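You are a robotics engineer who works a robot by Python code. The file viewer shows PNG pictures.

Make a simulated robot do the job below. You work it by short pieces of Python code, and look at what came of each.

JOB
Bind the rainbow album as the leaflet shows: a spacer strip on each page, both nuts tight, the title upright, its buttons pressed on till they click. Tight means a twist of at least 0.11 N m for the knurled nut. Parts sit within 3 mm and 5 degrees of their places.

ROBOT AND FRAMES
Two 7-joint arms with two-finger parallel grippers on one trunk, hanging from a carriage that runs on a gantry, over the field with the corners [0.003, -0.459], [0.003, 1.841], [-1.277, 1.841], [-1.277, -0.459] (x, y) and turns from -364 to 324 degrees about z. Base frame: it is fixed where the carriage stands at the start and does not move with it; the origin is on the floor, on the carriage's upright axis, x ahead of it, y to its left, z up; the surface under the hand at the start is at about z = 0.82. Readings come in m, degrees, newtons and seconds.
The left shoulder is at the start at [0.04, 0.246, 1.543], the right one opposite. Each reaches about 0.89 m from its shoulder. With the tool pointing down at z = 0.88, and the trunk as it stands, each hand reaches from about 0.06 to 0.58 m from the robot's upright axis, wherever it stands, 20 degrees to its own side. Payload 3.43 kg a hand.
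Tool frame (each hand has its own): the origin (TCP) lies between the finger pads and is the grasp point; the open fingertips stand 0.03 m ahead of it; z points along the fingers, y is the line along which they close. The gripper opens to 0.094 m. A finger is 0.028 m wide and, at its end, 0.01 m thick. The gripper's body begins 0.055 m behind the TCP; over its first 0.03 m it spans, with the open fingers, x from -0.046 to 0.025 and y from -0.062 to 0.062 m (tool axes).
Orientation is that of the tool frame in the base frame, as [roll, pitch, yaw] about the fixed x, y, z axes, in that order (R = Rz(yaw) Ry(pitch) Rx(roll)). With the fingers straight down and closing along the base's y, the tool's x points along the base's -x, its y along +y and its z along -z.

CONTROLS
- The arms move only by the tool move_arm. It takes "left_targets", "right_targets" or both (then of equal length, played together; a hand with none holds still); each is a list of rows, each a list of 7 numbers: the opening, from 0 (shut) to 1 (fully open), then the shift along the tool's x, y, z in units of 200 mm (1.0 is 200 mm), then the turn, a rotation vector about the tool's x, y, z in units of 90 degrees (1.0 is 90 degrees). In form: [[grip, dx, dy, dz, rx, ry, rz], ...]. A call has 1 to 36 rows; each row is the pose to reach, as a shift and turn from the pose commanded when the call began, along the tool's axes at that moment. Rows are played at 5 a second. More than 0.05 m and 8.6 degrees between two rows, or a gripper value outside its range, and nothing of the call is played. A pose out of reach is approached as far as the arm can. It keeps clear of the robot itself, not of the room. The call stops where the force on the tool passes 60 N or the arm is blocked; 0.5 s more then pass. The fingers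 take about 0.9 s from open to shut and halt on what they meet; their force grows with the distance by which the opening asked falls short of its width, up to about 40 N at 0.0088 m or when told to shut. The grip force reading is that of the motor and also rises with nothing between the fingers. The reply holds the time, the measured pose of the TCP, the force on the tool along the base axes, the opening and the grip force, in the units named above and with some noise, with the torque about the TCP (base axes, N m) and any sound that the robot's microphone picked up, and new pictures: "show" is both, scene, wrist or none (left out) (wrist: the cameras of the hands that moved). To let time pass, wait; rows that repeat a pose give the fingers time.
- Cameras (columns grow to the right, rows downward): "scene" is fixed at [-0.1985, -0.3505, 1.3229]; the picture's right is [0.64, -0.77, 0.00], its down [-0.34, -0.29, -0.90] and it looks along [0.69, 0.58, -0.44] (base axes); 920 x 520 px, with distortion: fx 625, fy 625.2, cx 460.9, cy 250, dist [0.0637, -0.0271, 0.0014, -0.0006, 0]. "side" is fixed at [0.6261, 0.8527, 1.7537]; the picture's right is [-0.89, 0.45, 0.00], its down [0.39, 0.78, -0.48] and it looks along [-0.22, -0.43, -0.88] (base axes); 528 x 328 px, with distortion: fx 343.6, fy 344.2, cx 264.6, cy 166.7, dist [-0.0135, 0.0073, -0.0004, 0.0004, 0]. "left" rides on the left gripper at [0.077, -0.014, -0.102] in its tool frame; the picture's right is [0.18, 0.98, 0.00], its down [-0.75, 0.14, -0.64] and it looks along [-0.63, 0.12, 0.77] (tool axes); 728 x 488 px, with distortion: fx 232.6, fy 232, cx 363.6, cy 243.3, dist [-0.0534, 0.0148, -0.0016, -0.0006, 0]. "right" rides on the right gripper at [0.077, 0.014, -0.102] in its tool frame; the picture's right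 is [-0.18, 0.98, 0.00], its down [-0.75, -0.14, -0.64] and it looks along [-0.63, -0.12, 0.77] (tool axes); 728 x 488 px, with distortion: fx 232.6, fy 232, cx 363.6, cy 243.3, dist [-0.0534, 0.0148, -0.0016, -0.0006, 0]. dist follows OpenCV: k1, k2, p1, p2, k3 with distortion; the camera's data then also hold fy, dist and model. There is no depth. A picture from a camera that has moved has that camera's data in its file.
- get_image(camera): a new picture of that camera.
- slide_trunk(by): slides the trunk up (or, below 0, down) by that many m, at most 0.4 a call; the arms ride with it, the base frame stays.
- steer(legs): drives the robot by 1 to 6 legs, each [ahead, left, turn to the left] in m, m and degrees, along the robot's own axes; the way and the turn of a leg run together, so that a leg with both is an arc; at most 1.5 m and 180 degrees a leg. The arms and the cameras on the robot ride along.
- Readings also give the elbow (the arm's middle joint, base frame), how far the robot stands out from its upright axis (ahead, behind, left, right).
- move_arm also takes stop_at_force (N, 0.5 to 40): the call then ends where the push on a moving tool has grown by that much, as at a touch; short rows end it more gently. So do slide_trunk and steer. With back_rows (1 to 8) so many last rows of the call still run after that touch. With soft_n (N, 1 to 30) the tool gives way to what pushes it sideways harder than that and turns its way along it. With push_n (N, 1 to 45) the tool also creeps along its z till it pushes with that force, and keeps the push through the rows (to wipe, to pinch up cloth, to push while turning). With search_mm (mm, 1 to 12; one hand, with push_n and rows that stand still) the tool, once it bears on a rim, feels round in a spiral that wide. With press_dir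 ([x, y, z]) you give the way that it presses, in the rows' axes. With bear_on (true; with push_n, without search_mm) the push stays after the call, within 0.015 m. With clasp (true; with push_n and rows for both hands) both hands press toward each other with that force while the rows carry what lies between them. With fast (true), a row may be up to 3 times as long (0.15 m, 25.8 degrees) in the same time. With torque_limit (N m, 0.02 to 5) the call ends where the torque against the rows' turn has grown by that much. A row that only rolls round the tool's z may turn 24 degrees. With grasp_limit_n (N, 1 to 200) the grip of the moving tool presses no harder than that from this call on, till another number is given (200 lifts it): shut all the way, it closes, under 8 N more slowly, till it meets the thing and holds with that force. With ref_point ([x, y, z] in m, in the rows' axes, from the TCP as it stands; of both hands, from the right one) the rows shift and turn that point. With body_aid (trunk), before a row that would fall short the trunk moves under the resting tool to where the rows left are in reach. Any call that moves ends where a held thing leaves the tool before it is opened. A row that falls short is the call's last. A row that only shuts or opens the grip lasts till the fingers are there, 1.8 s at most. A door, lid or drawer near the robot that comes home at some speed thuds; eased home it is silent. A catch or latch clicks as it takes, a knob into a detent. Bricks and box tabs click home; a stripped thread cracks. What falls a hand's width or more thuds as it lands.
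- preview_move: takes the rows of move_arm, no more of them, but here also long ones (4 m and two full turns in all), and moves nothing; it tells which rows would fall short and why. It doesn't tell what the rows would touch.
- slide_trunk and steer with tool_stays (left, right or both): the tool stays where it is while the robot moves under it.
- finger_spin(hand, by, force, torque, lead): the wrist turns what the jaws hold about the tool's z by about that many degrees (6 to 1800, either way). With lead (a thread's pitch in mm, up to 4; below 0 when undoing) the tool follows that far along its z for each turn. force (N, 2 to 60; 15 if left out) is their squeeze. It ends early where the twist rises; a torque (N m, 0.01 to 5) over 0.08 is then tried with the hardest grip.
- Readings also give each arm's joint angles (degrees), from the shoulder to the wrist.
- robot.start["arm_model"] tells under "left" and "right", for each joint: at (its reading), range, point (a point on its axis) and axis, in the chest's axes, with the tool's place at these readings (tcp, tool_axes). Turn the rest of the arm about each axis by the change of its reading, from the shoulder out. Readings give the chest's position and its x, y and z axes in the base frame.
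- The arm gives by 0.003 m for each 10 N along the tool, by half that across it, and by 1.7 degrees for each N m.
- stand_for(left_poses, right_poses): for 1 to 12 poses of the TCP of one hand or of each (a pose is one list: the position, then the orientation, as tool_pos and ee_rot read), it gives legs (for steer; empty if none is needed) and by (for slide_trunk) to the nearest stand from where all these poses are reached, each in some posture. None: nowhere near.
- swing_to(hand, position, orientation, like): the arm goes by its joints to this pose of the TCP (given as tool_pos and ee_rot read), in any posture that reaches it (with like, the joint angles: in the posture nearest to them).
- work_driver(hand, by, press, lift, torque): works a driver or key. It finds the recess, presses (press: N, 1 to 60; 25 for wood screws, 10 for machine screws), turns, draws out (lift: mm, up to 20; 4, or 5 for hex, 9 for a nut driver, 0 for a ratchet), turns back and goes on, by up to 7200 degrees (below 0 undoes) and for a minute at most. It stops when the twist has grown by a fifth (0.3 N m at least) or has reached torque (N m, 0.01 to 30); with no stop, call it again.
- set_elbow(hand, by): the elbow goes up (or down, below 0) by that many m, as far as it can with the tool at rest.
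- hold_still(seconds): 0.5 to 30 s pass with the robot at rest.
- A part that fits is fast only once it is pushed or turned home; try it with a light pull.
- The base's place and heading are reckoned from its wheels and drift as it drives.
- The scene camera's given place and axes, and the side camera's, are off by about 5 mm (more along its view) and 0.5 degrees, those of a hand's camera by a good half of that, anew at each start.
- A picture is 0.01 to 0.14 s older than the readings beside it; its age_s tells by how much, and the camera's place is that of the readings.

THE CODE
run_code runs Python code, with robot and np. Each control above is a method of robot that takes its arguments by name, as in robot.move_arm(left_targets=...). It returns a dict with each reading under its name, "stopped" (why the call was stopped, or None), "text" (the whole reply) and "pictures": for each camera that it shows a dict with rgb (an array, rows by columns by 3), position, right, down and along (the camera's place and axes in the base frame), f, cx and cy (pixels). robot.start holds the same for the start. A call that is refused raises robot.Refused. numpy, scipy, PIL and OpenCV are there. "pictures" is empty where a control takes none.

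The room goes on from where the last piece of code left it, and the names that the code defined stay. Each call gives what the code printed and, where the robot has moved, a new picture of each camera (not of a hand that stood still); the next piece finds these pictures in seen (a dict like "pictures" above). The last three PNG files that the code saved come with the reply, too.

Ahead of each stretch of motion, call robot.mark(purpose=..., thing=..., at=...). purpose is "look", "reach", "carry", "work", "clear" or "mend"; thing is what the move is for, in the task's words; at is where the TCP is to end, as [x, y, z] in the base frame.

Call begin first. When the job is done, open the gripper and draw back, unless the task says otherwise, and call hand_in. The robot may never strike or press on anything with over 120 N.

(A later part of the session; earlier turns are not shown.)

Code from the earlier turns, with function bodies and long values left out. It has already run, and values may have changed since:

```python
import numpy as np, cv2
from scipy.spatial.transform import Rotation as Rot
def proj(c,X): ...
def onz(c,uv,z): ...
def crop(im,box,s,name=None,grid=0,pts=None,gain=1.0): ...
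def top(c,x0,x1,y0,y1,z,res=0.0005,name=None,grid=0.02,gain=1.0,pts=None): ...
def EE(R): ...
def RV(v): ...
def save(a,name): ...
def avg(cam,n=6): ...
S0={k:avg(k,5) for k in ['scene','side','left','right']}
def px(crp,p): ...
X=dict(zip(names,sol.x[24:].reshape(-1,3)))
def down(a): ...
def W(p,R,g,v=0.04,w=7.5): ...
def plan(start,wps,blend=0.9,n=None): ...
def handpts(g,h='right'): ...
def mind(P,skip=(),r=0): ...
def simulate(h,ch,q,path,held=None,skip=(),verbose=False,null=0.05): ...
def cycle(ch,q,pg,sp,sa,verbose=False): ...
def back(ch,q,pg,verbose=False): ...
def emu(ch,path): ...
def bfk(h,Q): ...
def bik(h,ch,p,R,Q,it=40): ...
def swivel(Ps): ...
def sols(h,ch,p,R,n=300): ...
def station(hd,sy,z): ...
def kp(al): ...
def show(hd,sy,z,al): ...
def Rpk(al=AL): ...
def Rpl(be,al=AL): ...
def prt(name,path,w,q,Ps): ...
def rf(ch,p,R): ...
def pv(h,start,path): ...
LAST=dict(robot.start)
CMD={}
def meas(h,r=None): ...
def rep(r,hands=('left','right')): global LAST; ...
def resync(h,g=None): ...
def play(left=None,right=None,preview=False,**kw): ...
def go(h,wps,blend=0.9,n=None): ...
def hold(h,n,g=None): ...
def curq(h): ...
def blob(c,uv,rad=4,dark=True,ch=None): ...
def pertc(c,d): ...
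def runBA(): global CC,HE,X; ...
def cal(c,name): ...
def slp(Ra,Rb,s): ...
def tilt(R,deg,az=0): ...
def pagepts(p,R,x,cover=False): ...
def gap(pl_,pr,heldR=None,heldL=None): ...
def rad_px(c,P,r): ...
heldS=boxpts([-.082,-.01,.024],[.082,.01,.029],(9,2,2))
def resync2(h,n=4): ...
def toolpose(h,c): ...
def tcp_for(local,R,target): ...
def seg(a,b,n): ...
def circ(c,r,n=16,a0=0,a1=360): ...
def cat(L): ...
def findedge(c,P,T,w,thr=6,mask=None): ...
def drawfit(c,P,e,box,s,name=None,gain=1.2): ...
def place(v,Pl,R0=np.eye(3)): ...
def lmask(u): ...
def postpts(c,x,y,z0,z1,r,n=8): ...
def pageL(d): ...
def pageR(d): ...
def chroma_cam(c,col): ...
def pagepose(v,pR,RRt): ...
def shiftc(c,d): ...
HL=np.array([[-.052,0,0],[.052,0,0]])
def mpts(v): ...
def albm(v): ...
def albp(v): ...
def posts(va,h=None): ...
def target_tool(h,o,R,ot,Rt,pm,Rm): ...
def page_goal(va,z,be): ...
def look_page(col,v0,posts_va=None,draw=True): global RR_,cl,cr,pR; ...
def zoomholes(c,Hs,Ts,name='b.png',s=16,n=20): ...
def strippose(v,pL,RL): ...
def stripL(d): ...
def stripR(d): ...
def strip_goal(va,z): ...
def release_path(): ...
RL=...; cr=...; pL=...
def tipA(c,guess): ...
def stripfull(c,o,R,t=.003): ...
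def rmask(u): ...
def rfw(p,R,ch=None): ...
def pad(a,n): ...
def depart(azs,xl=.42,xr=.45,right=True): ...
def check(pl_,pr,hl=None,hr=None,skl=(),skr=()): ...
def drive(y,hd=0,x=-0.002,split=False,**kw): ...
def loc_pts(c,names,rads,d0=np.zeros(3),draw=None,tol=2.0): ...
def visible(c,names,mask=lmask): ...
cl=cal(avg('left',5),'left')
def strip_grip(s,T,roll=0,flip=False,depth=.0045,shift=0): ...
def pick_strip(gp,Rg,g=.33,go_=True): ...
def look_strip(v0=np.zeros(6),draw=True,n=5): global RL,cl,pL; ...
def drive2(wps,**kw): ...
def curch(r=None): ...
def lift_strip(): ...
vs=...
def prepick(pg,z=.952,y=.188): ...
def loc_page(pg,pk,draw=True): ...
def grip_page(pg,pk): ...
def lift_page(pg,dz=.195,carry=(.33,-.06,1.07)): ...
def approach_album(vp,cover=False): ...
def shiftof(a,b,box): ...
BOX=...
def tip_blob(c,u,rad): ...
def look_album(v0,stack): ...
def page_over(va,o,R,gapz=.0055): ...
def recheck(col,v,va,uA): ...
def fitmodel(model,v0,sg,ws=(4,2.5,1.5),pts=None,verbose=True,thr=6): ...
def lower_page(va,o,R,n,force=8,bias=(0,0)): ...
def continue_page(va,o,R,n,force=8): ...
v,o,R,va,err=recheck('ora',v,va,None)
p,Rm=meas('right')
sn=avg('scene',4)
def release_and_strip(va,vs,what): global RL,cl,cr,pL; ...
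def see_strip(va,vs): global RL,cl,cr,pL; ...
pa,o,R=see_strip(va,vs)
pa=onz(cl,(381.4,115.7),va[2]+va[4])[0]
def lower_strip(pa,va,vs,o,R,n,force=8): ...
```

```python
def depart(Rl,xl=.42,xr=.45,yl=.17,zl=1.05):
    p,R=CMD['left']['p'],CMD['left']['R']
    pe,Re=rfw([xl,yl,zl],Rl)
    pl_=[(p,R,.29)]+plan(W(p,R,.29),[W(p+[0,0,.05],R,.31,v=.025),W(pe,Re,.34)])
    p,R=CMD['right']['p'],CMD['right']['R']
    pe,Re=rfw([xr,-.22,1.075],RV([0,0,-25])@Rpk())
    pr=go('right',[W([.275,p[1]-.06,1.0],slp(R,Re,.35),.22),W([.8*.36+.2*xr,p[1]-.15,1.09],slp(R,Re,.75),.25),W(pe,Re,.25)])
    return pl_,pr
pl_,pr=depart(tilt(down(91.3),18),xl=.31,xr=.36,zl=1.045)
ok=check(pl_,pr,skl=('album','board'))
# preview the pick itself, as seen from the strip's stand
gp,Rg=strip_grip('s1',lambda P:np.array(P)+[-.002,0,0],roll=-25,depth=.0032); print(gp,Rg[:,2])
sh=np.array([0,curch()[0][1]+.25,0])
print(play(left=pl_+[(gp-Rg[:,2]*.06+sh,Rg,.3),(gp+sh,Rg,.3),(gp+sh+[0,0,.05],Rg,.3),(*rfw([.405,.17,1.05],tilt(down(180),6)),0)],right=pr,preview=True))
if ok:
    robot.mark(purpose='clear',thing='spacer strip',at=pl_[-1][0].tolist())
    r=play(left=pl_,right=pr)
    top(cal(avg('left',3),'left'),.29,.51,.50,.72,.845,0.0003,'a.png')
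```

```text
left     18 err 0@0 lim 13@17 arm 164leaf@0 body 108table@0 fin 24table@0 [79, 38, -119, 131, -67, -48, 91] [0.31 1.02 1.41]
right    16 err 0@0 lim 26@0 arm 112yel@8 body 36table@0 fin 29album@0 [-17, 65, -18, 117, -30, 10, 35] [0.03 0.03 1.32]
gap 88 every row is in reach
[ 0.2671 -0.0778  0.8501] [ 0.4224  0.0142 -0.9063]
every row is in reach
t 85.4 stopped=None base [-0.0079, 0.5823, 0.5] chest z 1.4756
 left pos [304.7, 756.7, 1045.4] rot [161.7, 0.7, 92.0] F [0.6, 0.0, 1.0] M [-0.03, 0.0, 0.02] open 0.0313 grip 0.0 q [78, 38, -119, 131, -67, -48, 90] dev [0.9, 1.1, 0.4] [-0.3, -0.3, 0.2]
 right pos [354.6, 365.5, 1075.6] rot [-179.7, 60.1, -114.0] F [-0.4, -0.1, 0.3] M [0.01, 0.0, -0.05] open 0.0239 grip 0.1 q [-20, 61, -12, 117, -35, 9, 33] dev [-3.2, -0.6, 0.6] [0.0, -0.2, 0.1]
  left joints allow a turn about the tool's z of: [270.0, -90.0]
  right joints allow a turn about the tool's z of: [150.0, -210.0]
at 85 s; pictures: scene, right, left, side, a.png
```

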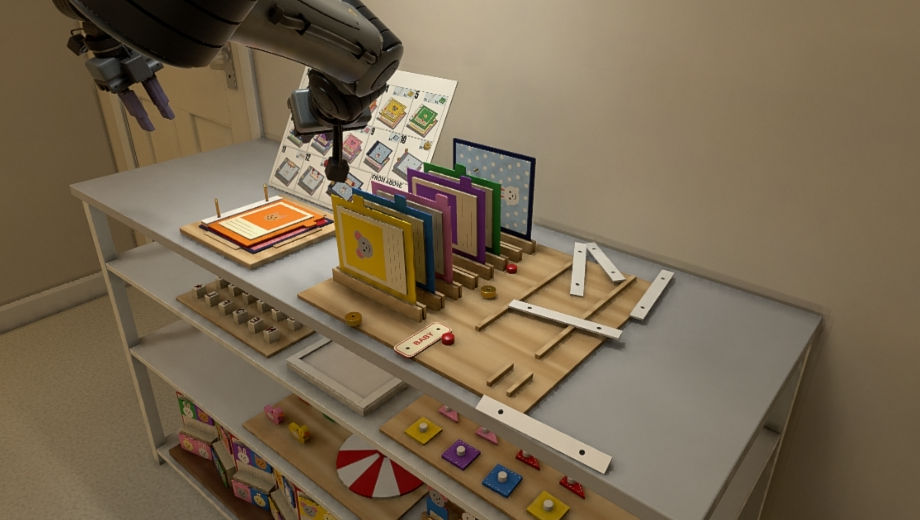

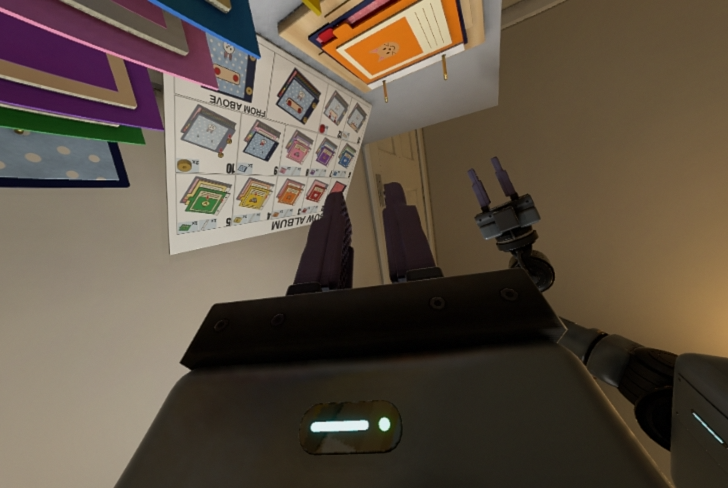

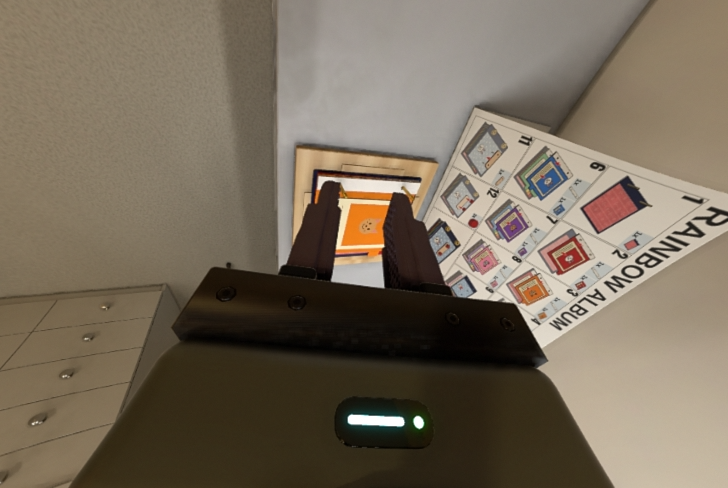

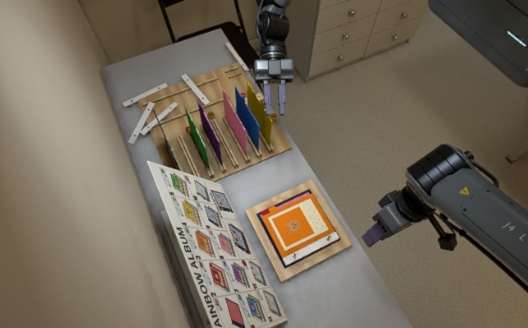

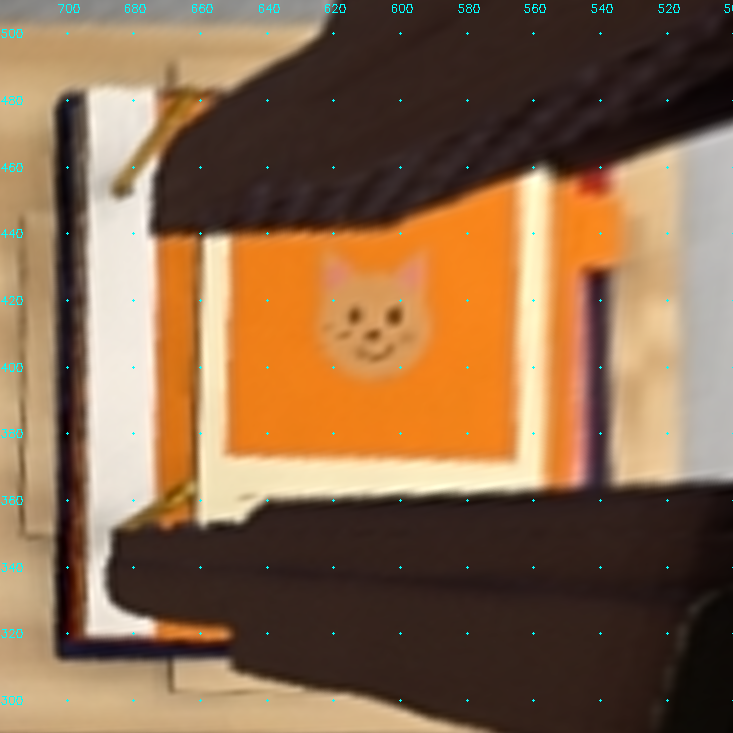

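```python
print(LAST['stands out'],LAST['right_elbow'])
YS=max(-.25,-.78+LAST['stands out'][3]); print(YS)
sh=np.array([0,curch()[0][1]-YS,0])
t=play(left=[(gp-Rg[:,2]*.06+sh,Rg,.3),(gp+sh,Rg,.3),(gp+sh+[0,0,.05],Rg,.3),(*rfw([.405,.17,1.05],tilt(down(180),6)),0)],preview=True); print(t)
if 'every' in t:
    robot.mark(purpose='reach',thing='spacer strip',at=gp.tolist())
    r=drive2([(-.002,YS,0)])
    cl=cal(avg('left',5),'left')
    LEFTS=['s1','s3','s5','s6','s7']
    names=visible(cl,[s+e for s in LEFTS[1:] for e in 'ab']+['t1','t2']); print(names)
    T,dyaw=loc_pts(cl,names,[.0033 if k[0]=='s' else .0025 for k in names])
    T1,dyaw1=loc_pts(cl,visible(cl,['s1a','s1b']),[.0033]*2)
    crop(cl['rgb'],(150,0,650,300),3,'a.png',pts=proj(cl,np.vstack([T([X[k] for k in names]),T1([X['s1a'],X['s1b']])])),gain=1.2)
```

```text
[0.392, 0.094, 0.514, 0.622] [0.0122, 0.0428, 1.3029]
-0.15800000000000003
every row is in reach
t 89.6 stopped=None base [-0.0009, -0.1622, 0.1] chest z 1.4759
 left pos [309.7, 7.2, 1045.8] rot [161.7, 0.6, 91.5] F [0.2, -0.8, 0.8] M [0.01, 0.0, 0.01] open 0.0313 grip 0.1 q [78, 38, -119, 131, -67, -48, 90] dev [0.0, 0.0, 0.4] [0.0, 0.0, 0.0]
 right pos [358.0, -384.6, 1075.0] rot [-179.7, 59.9, -114.7] F [0.3, -0.1, 0.0] M [-0.02, -0.01, 0.0] open 0.0239 grip 0.1 q [-20, 61, -12, 117, -35, 9, 33] dev [0.0, 0.0, 0.4] [0.0, 0.0, 0.0]
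['s3a', 's3b', 's5a', 's5b', 's6a', 's6b', 's7a', 's7b']
 loc [-2.4  0.3] yaw 0.10 {'s3a': [0.1, -0.1], 's3b': [0.2, 0.0], 's5a': [0.1, -0.3], 's5b': [-0.1, 0.0], 's6a': [-0.6, -0.1], 's6b': [-0.4, 0.5], 's7a': [0.1, -0.1], 's7b': [0.2, 0.0]}
 loc [-3.  -0.3] yaw 1.38 {'s1a': [0.1, -0.1], 's1b': [-0.1, 0.2]}
at 90 s; pictures: scene, right, left, side, a.png
```

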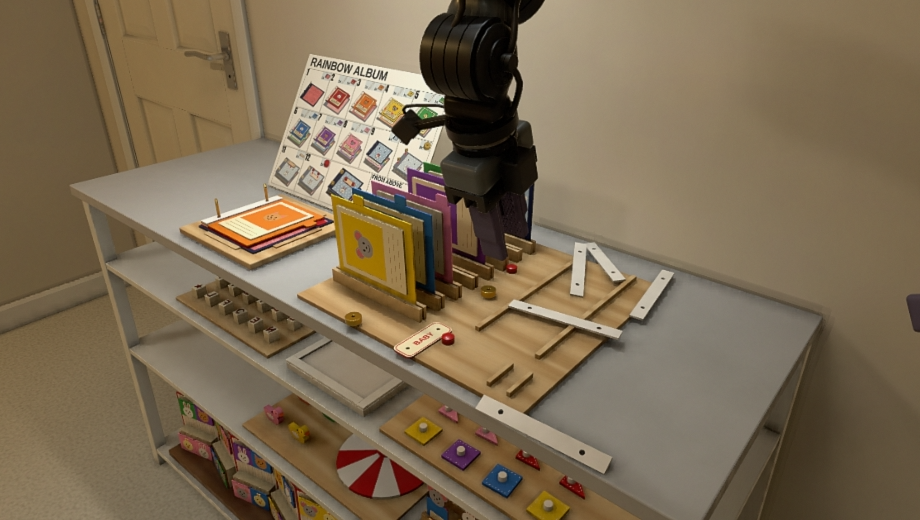

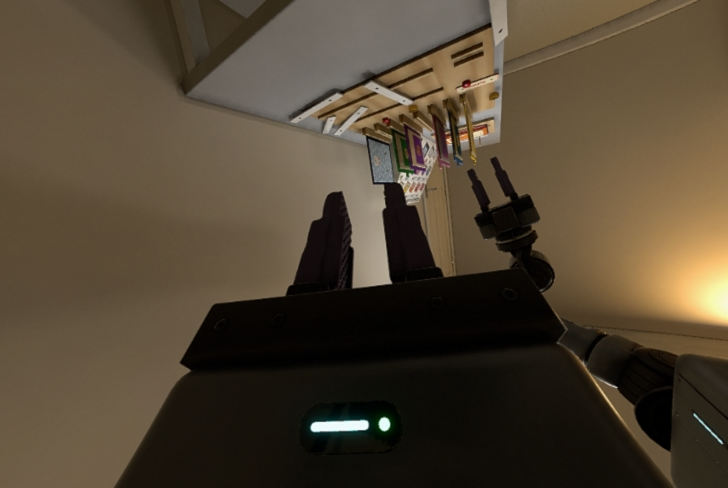

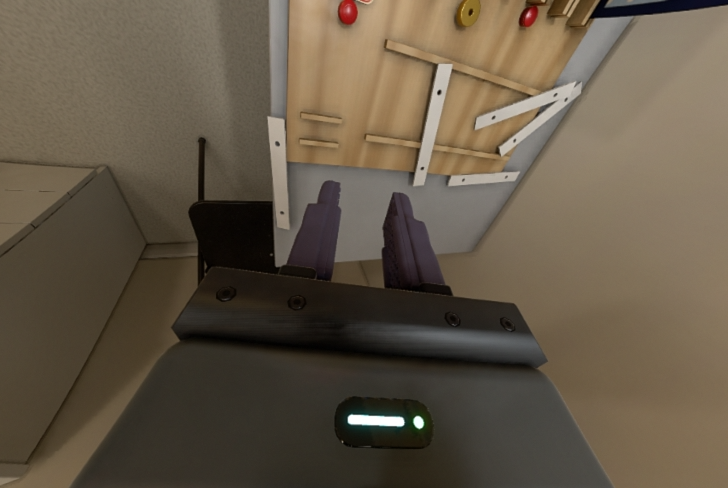

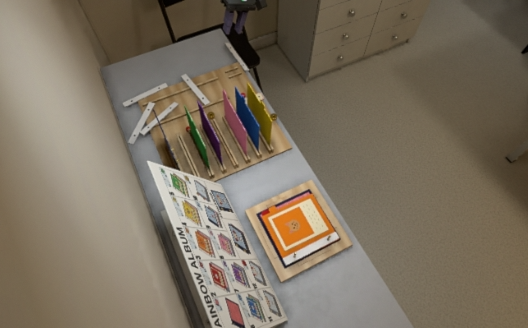

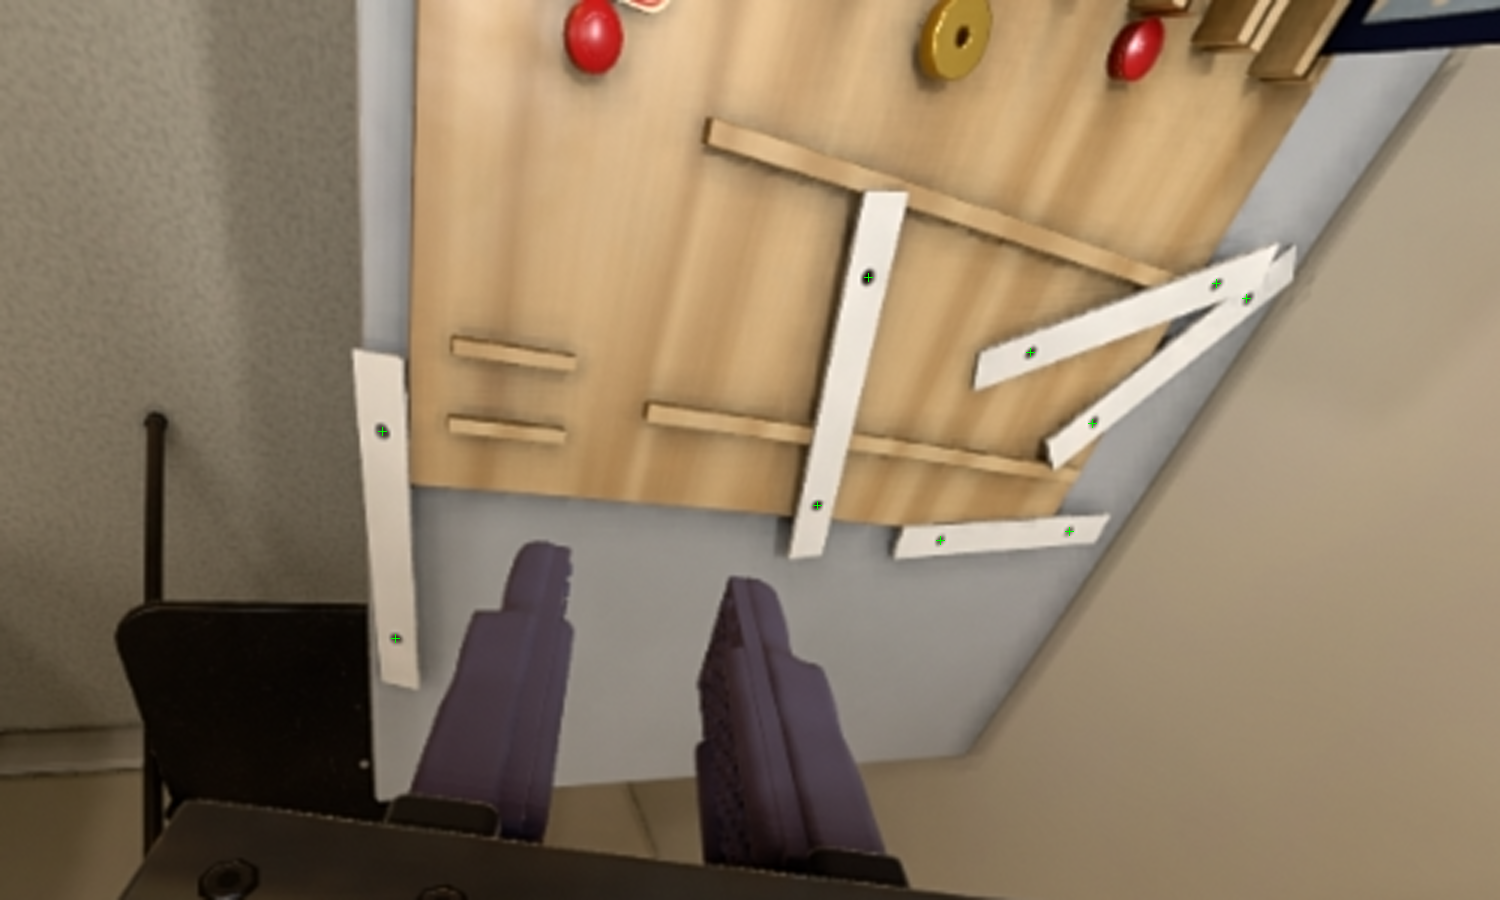

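```python
L5=cl; T5=T
gp,Rg=strip_grip('s1',T1,roll=-24,depth=.0035)
path=go('left',[W(gp-Rg[:,2]*.08,Rg,.33),W(gp-Rg[:,2]*.02,Rg,.33,v=.025)],blend=.7)
if check(path,None,skl=('tray',)): r=play(left=path)
c=avg('left',6); cl=cal(c,'left'); pL,RL=toolpose('left',c); sn=cal(avg('scene',6),'scene')
a,b=T1([X['s1a'],X['s1b']]); o0=(a+b)/2; R0=Rg@np.diag([1,-1,-1.])
def sp(v): return o0+v[:3],R0@Rot.from_rotvec(v[3:6]).as_matrix()
def topface(o,R):
    L=cat([circ([-.052,0,0],.00325,12),circ([.052,0,0],.00325,12),seg([-.078,.01,0],[.078,.01,0],20),seg([-.078,-.01,0],[.078,-.01,0],20),seg([.082,-.007,0],[.082,.007,0],5),seg([-.082,-.007,0],[-.082,.007,0],5)]); return L[0]@R.T+o,L[1]@R.T
def model(v):
    o,R=sp(v); return [(cl,*topface(o,R),lambda u:(u[:,1]<283)&lmask(u+[-3,0])),(shiftc(L5,v[6:9]),*topface(o,R),None),(shiftc(sn,v[9:12]),*topface(o,R),None)]
vv,E=fitmodel(model,np.zeros(12),[.002]*3+[.15,.02,.02]+[.0007]*3+[.001]*3,ws=(4,3,2,1.5),thr=4)
o,R=sp(vv); print(o*1000,EE(R),vv[6:]*1000); print('bottom corners',np.round((np.array([[x,y,-.0032] for x in (.082,0,-.082) for y in (.01,-.01)])@R.T+o)*1000,1))
print('in tool',RL.T@(o-pL)*1000)
m=model(vv); save(np.hstack([drawfit(cl,m[0][1],E[0],(290,20,450,290),4),drawfit(m[2][0],m[2][1],E[2],(460,340,640,520),6)]),'a.png')
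```

```text
left     9 err 0@0 lim 14@3 arm 183table@8 body 103table@8 fin 18table@8 [56, 15, -130, 101, -40, -65, 79] [0.3  0.15 1.27]
gap 244 every row is in reach
t 91.9 stopped=None base [-0.0009, -0.1626, 0.1] chest z 1.4764
 left pos [259.4, -78.7, 868.7] rot [156.0, -0.4, 92.7] F [0.5, -0.1, -0.6] M [-0.05, -0.02, -0.05] open 0.0313 grip 0.0 q [57, 13, -132, 101, -41, -64, 83] dev [0.9, 0.1, 0.4] [0.1, 0.0, 0.0]
  left joints allow a turn about the tool's z of: [280.0, -270.0]
 edges [45, 74, 51] of [74, 74, 74] median px 0.15
[278.1054 -78.2063 826.2316] [-24.1154  -0.1626  92.9795] [ 0.4538 -0.2976  0.4379  1.1866 -0.7976 -0.1789]
bottom corners [[ 266.     3.3  819.5]
 [ 284.3    4.2  827.6]
 [ 270.3  -78.6  819.2]
 [ 288.5  -77.7  827.4]
 [ 274.6 -160.5  819. ]
 [ 292.8 -159.6  827.2]]
in tool [-1.4817 -0.6593 45.578 ]
at 92 s; pictures: scene, left, side, a.png
```

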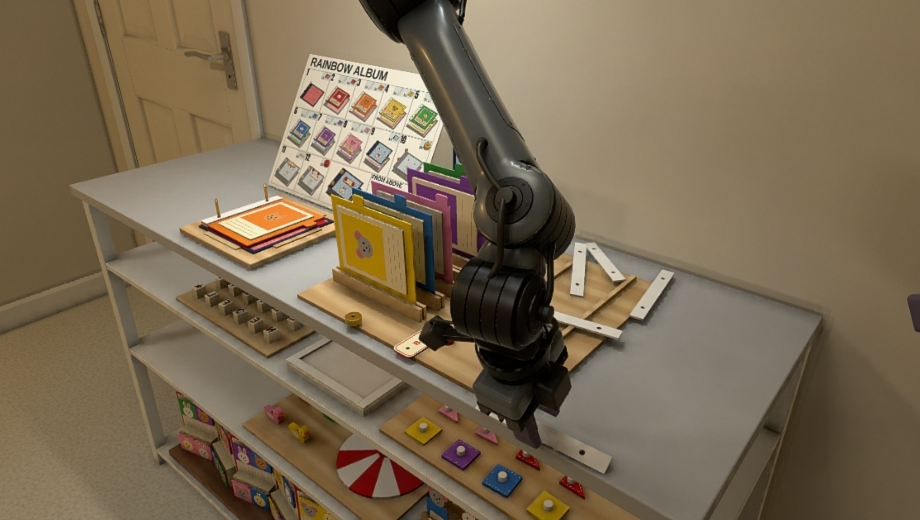

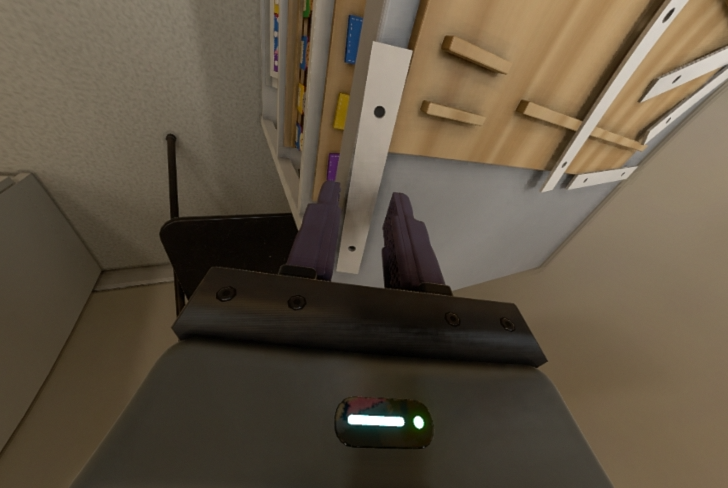

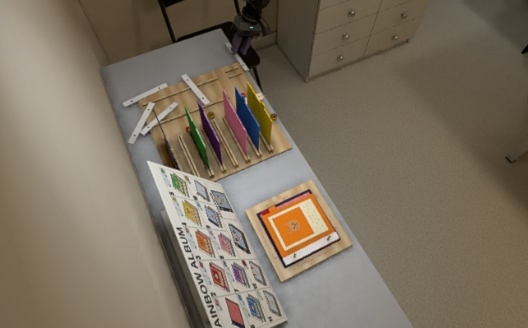

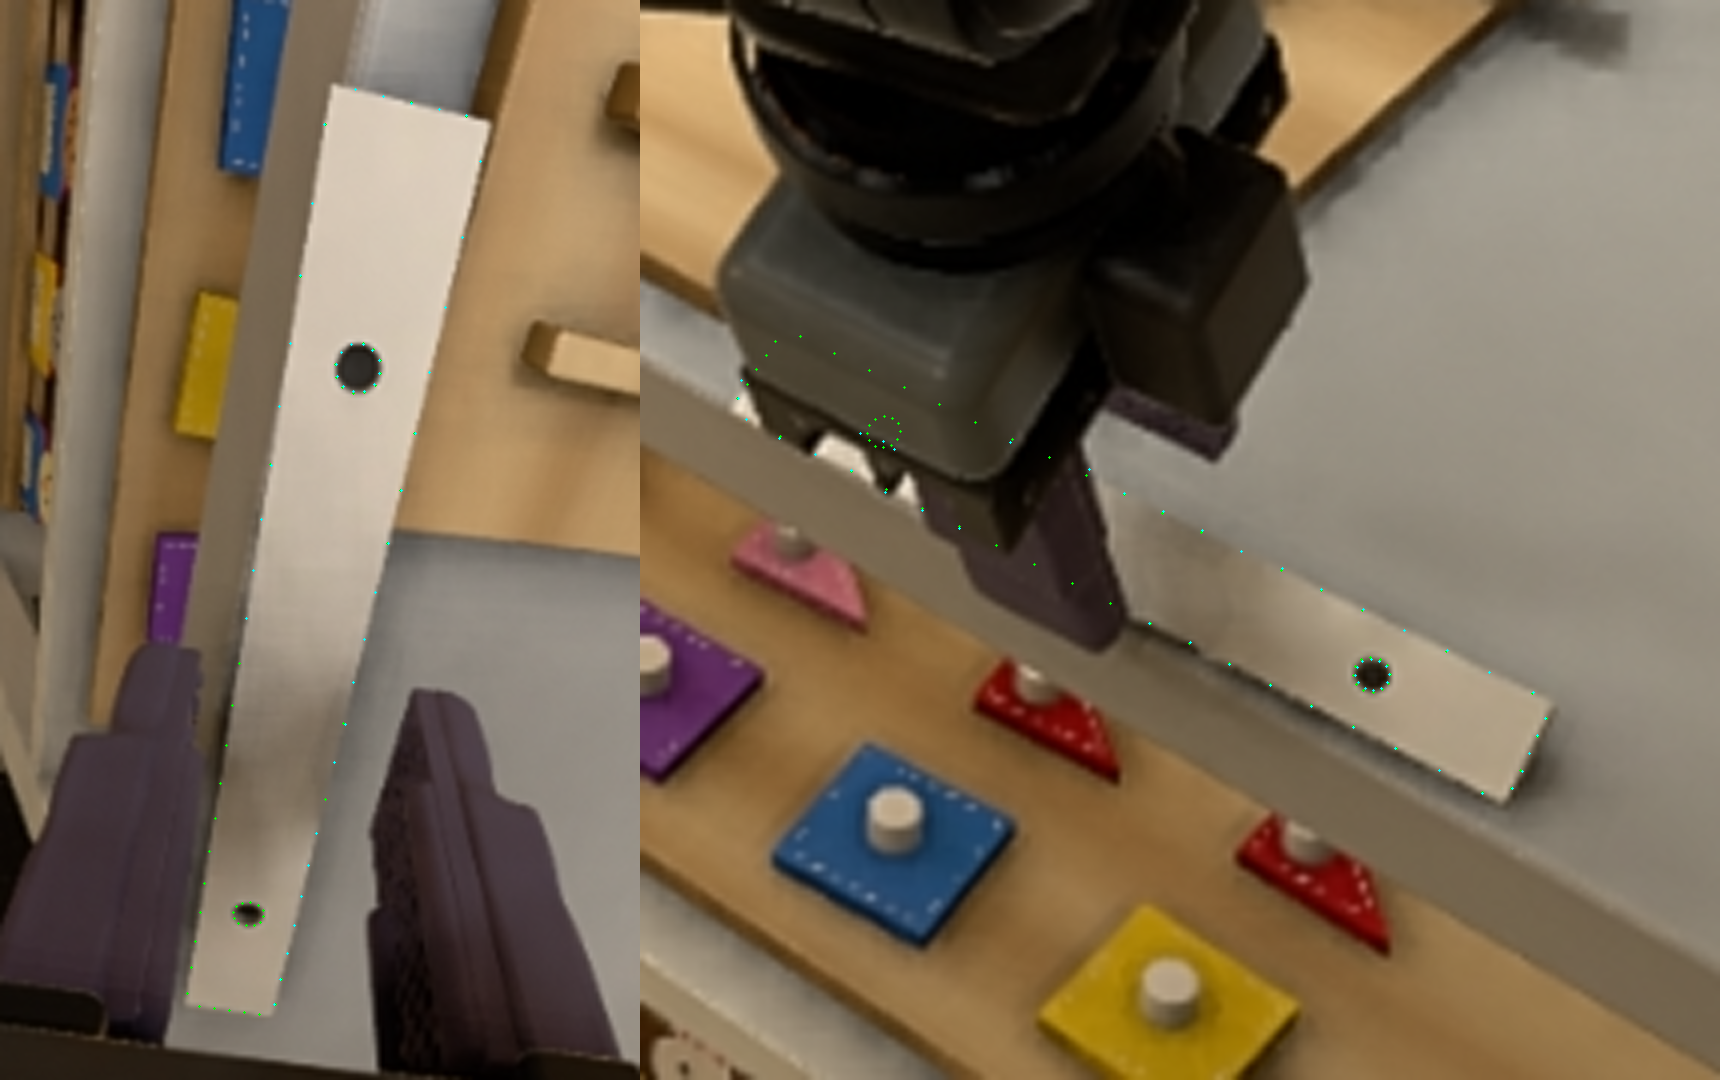

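```python
def goto_grip(o,R,depth,shift=0,bias=0,g=.31):
    """(o,R): the strip's top face as the left camera sees it; x of R toward the camera"""
    Rt=R@np.diag([1,-1,-1.]); pt=o+R[:,0]*shift+R[:,2]*(.030-depth)+Rt[:,1]*(.00065+bias)
    dR=Rt@RL.T; pc=pt+(CMD['left']['p']-pL); Rc=dR@CMD['left']['R']
    r=play(left=go('left',[W(pc-Rc[:,2]*.008,Rc,g,v=.008),W(pc,Rc,g,v=.004)],blend=.3),stop_at_force=4)
    if r['stopped']: resync('left')
    return r
r=goto_grip(o,R,.0037,shift=.005,bias=.0007)
vs=look_strip([-.005,-.001,.001,0,0,0])
```

```text
t 93.6 stopped=None base [-0.0009, -0.1626, 0.1] chest z 1.4757
 left pos [266.9, -74.9, 851.2] rot [156.0, -0.4, 92.8] F [-1.1, -0.2, -0.1] M [0.0, -0.01, 0.02] open 0.0289 grip 0.1 q [56, 15, -132, 97, -34, -62, 75] dev [0.1, -0.1, 0.2] [0.1, 0.1, 0.0]
  left joints allow a turn about the tool's z of: [270.0, -270.0]
 edges [69] of [69] median px 0.12
 strip in hand [-5.6 -1.5  0. ] [-2.06 -0.04 -0.07]
at 94 s; pictures: scene, left, side, a.png
```

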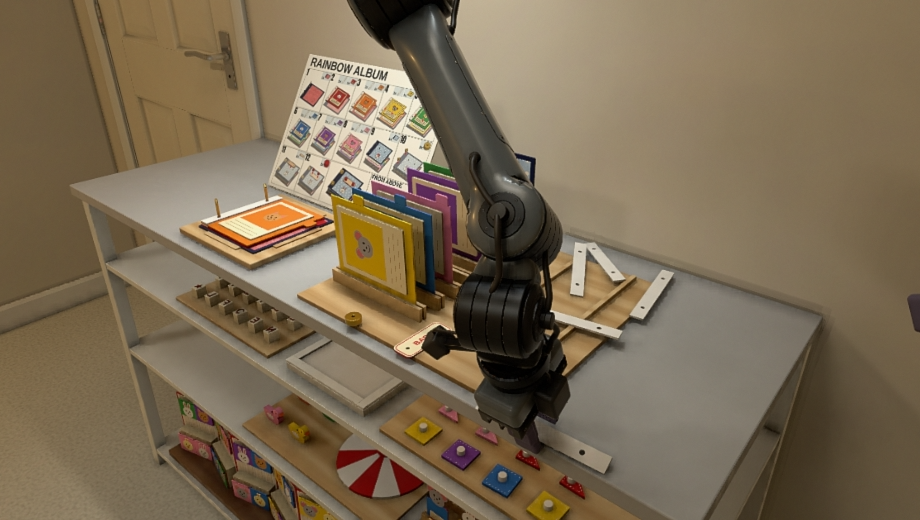

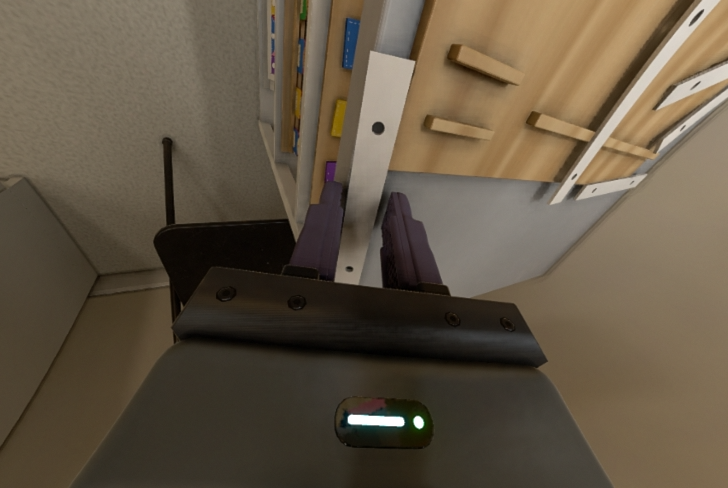

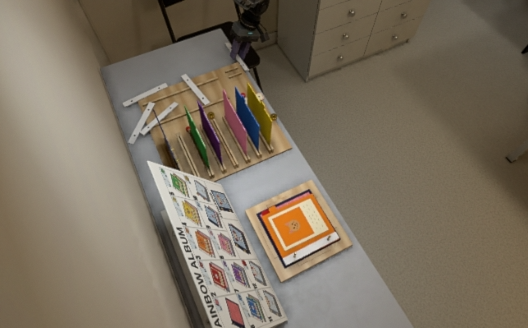

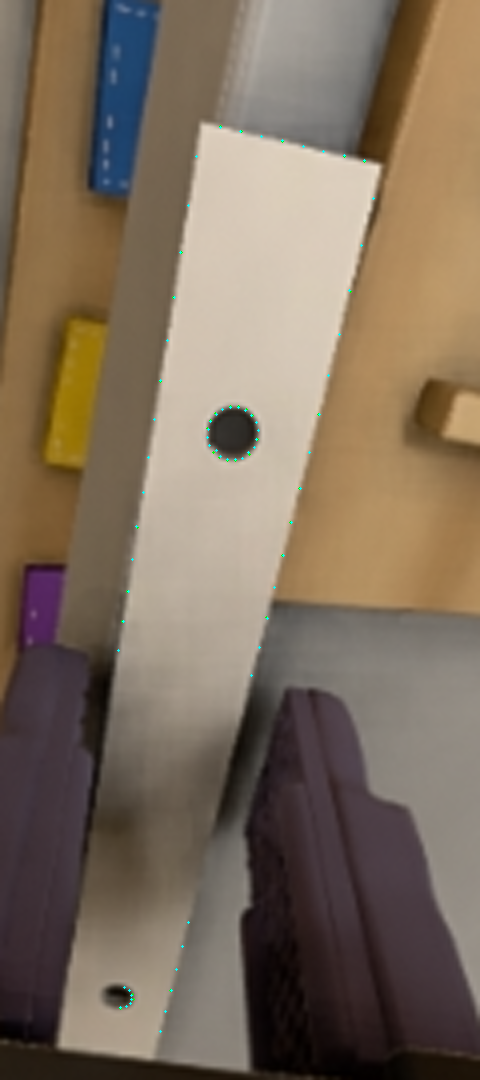

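```python
r=play(left=hold('left',1,0),grasp_limit_n=15)
vs=look_strip(vs)
```

```text
t 96.2 stopped=None base [-0.0008, -0.1626, 0.1] chest z 1.4758
 left pos [268.4, -75.7, 851.6] rot [156.0, -0.4, 93.0] F [-0.7, 0.0, 2.3] M [0.05, 0.0, 0.02] open 0.0001 grip 15.0 q [56, 15, -132, 97, -35, -62, 75] dev [1.6, -0.9, 0.6] [0.1, 0.1, 0.2]
  left_mean force: [-3.99, -0.04, -1.62]
  right_mean force: [0.02, 0.04, -0.12]
  left joints allow a turn about the tool's z of: [270.0, -270.0]
 edges [44] of [69] median px 0.43
 strip in hand [-7.   0.8  1.8] [-0.33 -2.86 -0.69]
at 96 s; pictures: scene, left, side, a.png
```

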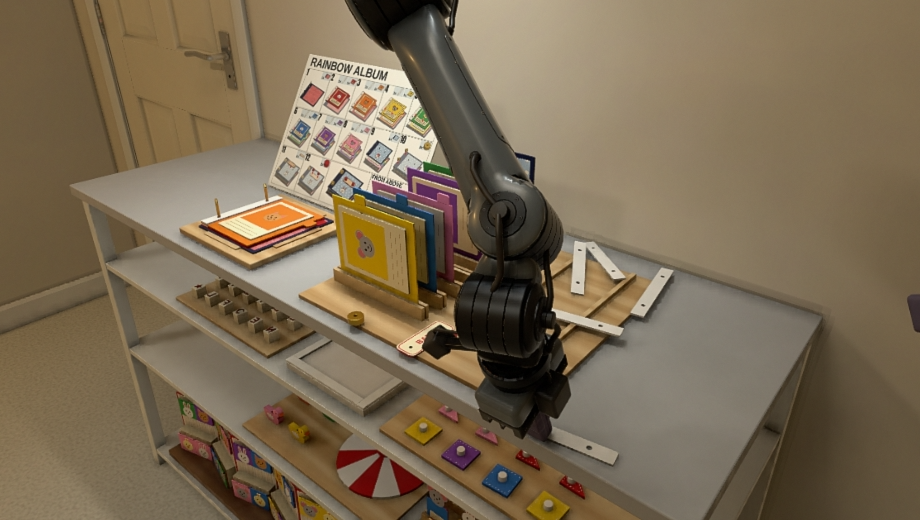

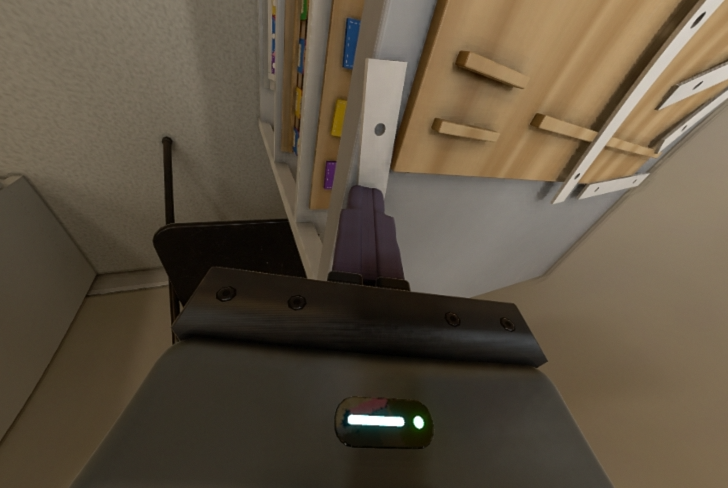

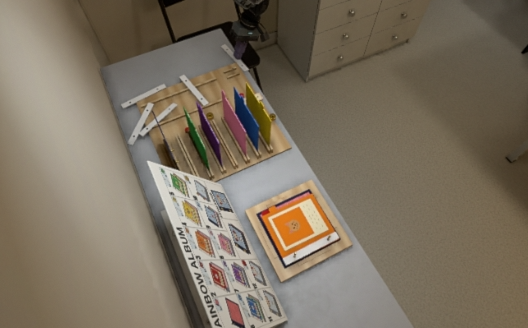

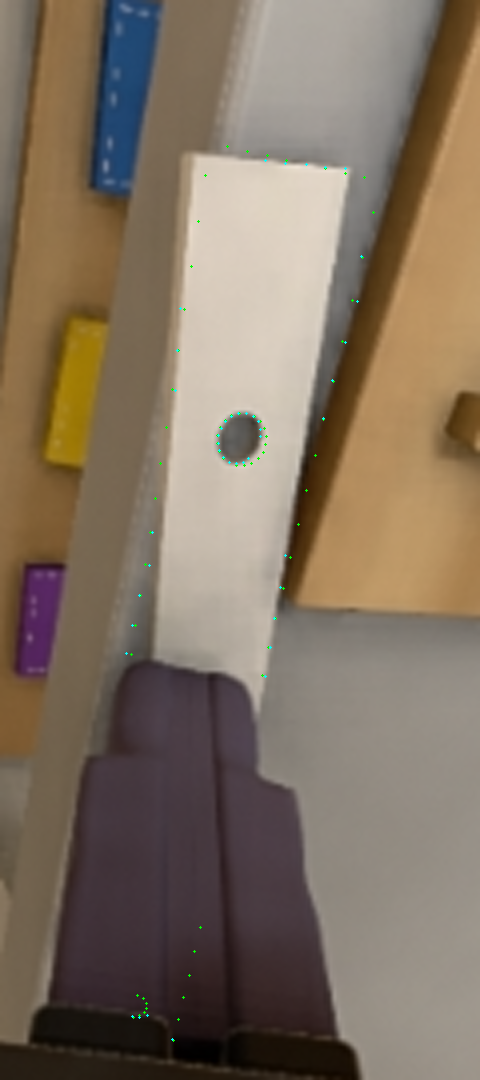

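```python
c=avg('left',6); cl=cal(c,'left'); pL,RL=toolpose('left',c); sn=cal(avg('scene',6),'scene')
hA_=blob(cl,px((320,20,4),(240,438)),5.5); hB_=blob(sn,(588,448),2.8); print(hA_,hB_)
a=onz(cl,hA_,.8225)[0]; b=onz(sn,hB_,.8225)[0]; print(a,b,np.linalg.norm(a-b),np.degrees(np.arctan2(*(a-b)[[1,0]])))
for k,bx in BOX.items():
    if k in('nut1','s7','slots','nut2','traycorner','but2'): print(k,shiftof(S0['scene']['rgb'],sn['rgb'],bx))
top(cl,.24,.36,-.10,.04,.8225,0.0002,'a.png',pts=[a]); top(sn,.24,.36,-.19,-.02,.8225,0.0002,'b.png',pts=[b])
```

```text
[379.4652 129.0624] [588.5916 447.3329]
[ 0.2787 -0.0295  0.8225] [ 0.2942 -0.1301  0.8225] 0.10183340017765463 98.76242690851316
nut1 (array([ 1.11, -0.27], dtype=float32), 0.969)
s7 (array([-0.44, -1.44], dtype=float32), 0.953)
slots (array([ 0.93, -0.51], dtype=float32), 0.956)
nut2 None
traycorner (array([0.8 , 0.06], dtype=float32), 0.97)
but2 None
at 96 s; pictures: a.png, b.png
```

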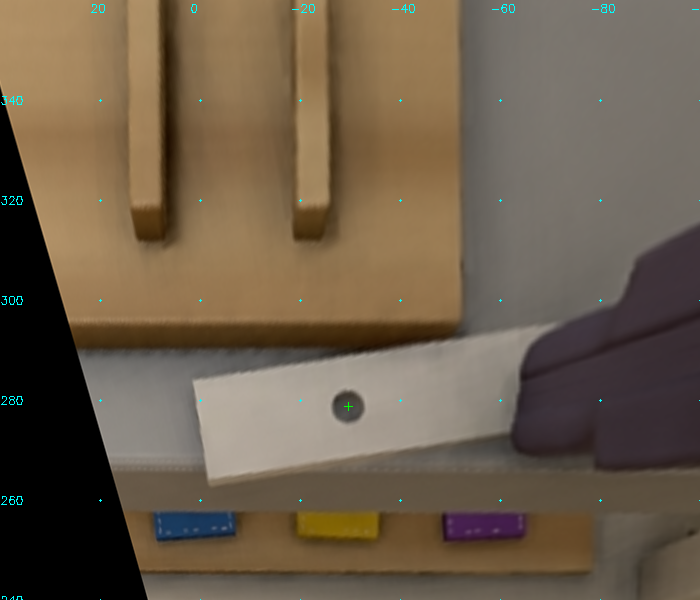

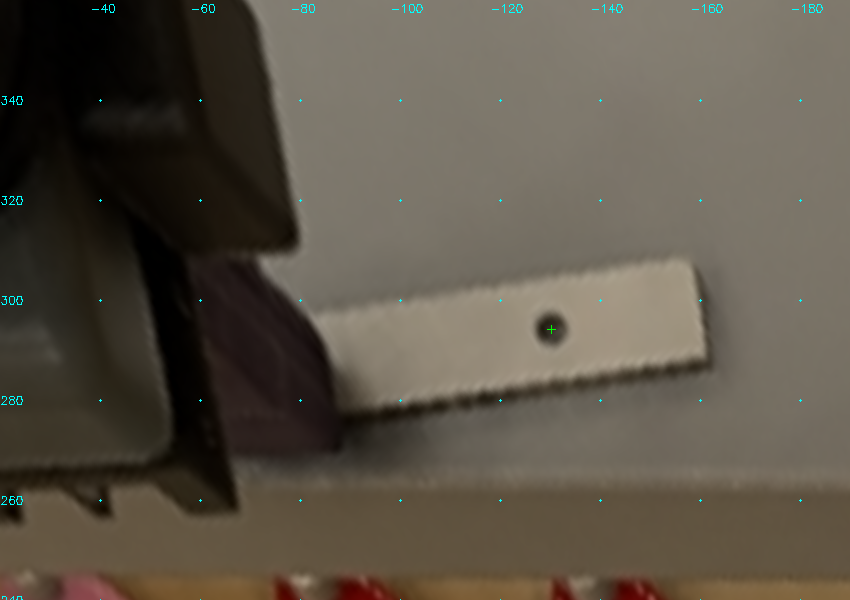

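```python
az=98.5; ctr=a-0.052*np.array([np.cos(np.radians(az)),np.sin(np.radians(az)),0]); Rg=down(az); gp=ctr+[0,0,.030-.003]
p0,R0_=CMD['left']['p'],CMD['left']['R']
path=plan(W(p0,R0_,0),[W(p0+[0,0,.012],R0_,0,v=.01),W(gp+[0,0,.022],slp(R0_,Rg,.7),.3),W(gp+[0,0,.014],Rg,.33,v=.01)],blend=.4)
print(play(left=path,preview=True),[round(float(((handpts(g)[0]@R.T+p)[:,2].min()-.8225)*1000),1) for p,R,g in path])
robot.mark(purpose='mend',thing='spacer strip that slipped flat',at=gp.tolist())
r=play(left=path)
def see_loose(o0,R0,sg=(.002,.002,.001,.03,.01,.02)):
    global cl,pL,RL
    c=avg('left',6); cl=cal(c,'left'); pL,RL=toolpose('left',c)
    def sp(v): return o0+v[:3],R0@Rot.from_rotvec(v[3:6]).as_matrix()
    def model(v): return [(cl,*topface(*sp(v)),lambda u:(u[:,1]<283)&(lmask(u+[-3,0])|lmask(u+[3,0])))]
    vv,E=fitmodel(model,np.zeros(6),sg,ws=(6,4,2.5,1.5),thr=4)
    o,R=sp(vv); print(' strip',np.round(o*1000,1),np.round(EE(R),1),'in tool',np.round(RL.T@(o-pL)*1000,1))
    drawfit(cl,model(vv)[0][1],E[0],(290,20,450,290),4,'a.png'); return o,R
o,R=see_loose(ctr,Rg@np.diag([1,-1,-1.]))
```

```text
every row is in reach [3.2, 9.0, 11.4, 14.3, 12.5, 11.0]
t 97.9 stopped=None base [-0.0009, -0.1626, 0.1] chest z 1.4757
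 left pos [286.4, -80.8, 863.1] rot [180.0, 0.0, 98.5] F [-0.7, 0.2, 0.1] M [0.0, 0.03, 0.05] open 0.0298 grip 0.0 q [56, 20, -115, 91, -53, -33, 76] dev [-0.0, 0.1, -0.4] [0.0, -0.0, 0.0]
  left joints allow a turn about the tool's z of: [270.0, -280.0]
 edges [56] of [74] median px 0.13
 strip [286.6 -80.2 822.9] [-0.8 -0.1 98.9] in tool [ 0.  -0.5 39.9]
at 98 s; pictures: scene, left, side, a.png
```

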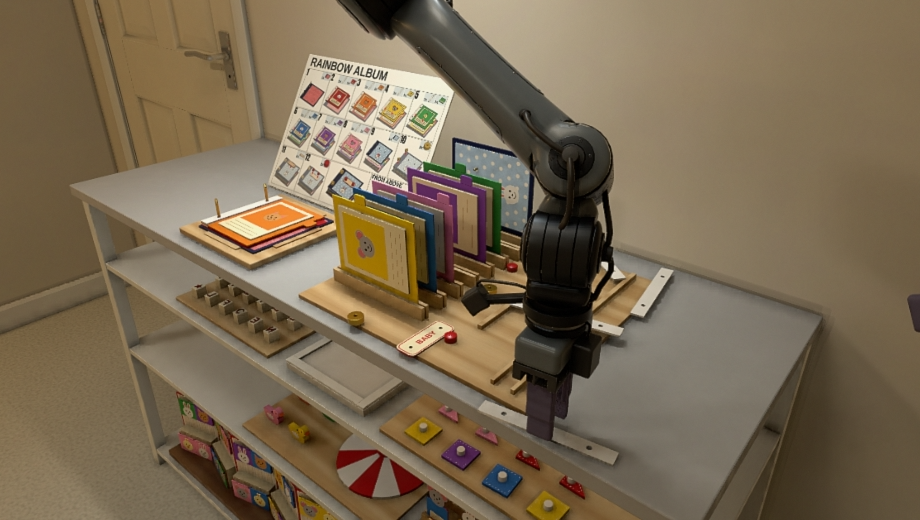

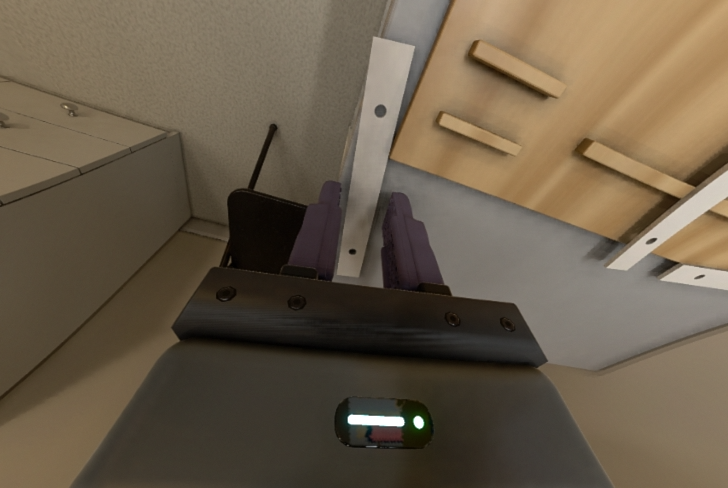

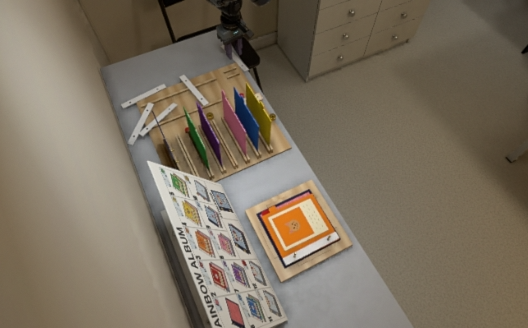

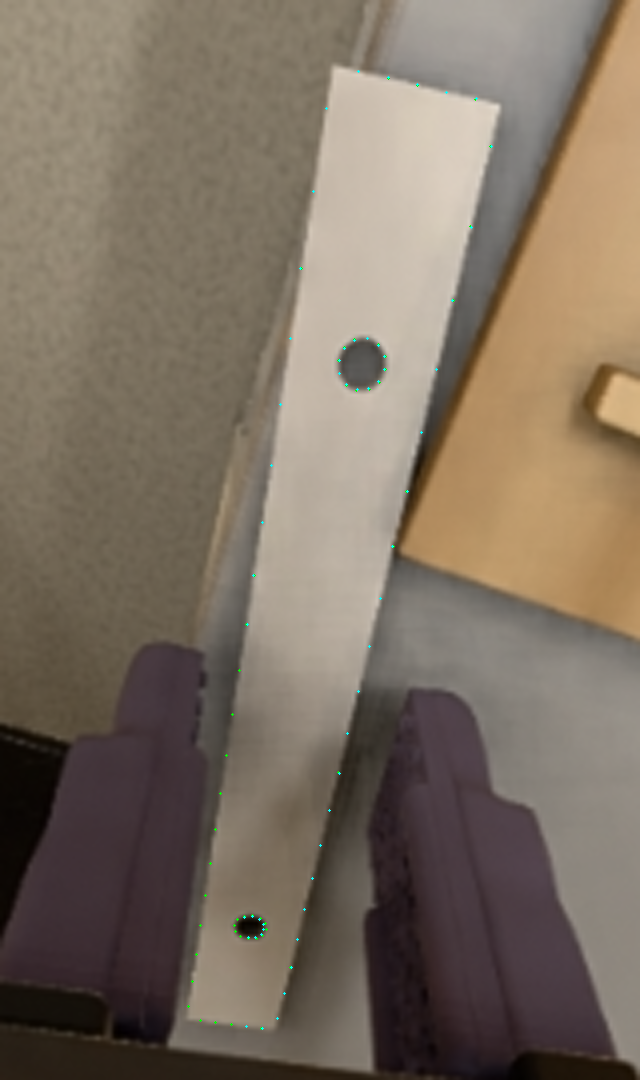

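```python
Rflat=RV([0,0,EE(R)[2]])
r=goto_grip(o,Rflat,.0055)
vs=look_strip([0,-.0006,.001,0,0,0])
```

```text
t 99.5 stopped=stopped in row 4 (left hand): the force on the tool changed by as much as was asked; the commanded pose now lies on the row's line, as far along as the tool got base [-0.0009, -0.1626, 0.1] chest z 1.4754
 left pos [287.7, -81.1, 850.0] rot [180.0, 0.0, 98.9] F [-1.0, -0.4, -0.2] M [0.02, 0.04, 0.0] open 0.0290 grip 0.4 q [55, 19, -116, 89, -51, -32, 75] dev [1.2, -0.2, 1.9] [-0.0, 0.0, 0.0]
  left joints allow a turn about the tool's z of: [270.0, -280.0]
  stopped in row 4 (left hand): the force on the tool changed by as much as was asked; the commanded pose now lies on the row's line, as far along as the tool got
 edges [69] of [69] median px 0.12
 strip in hand [-0.3 -0.9  1.1] [-2.11  0.14  0.06]
at 100 s; pictures: scene, left, side, a.png
```

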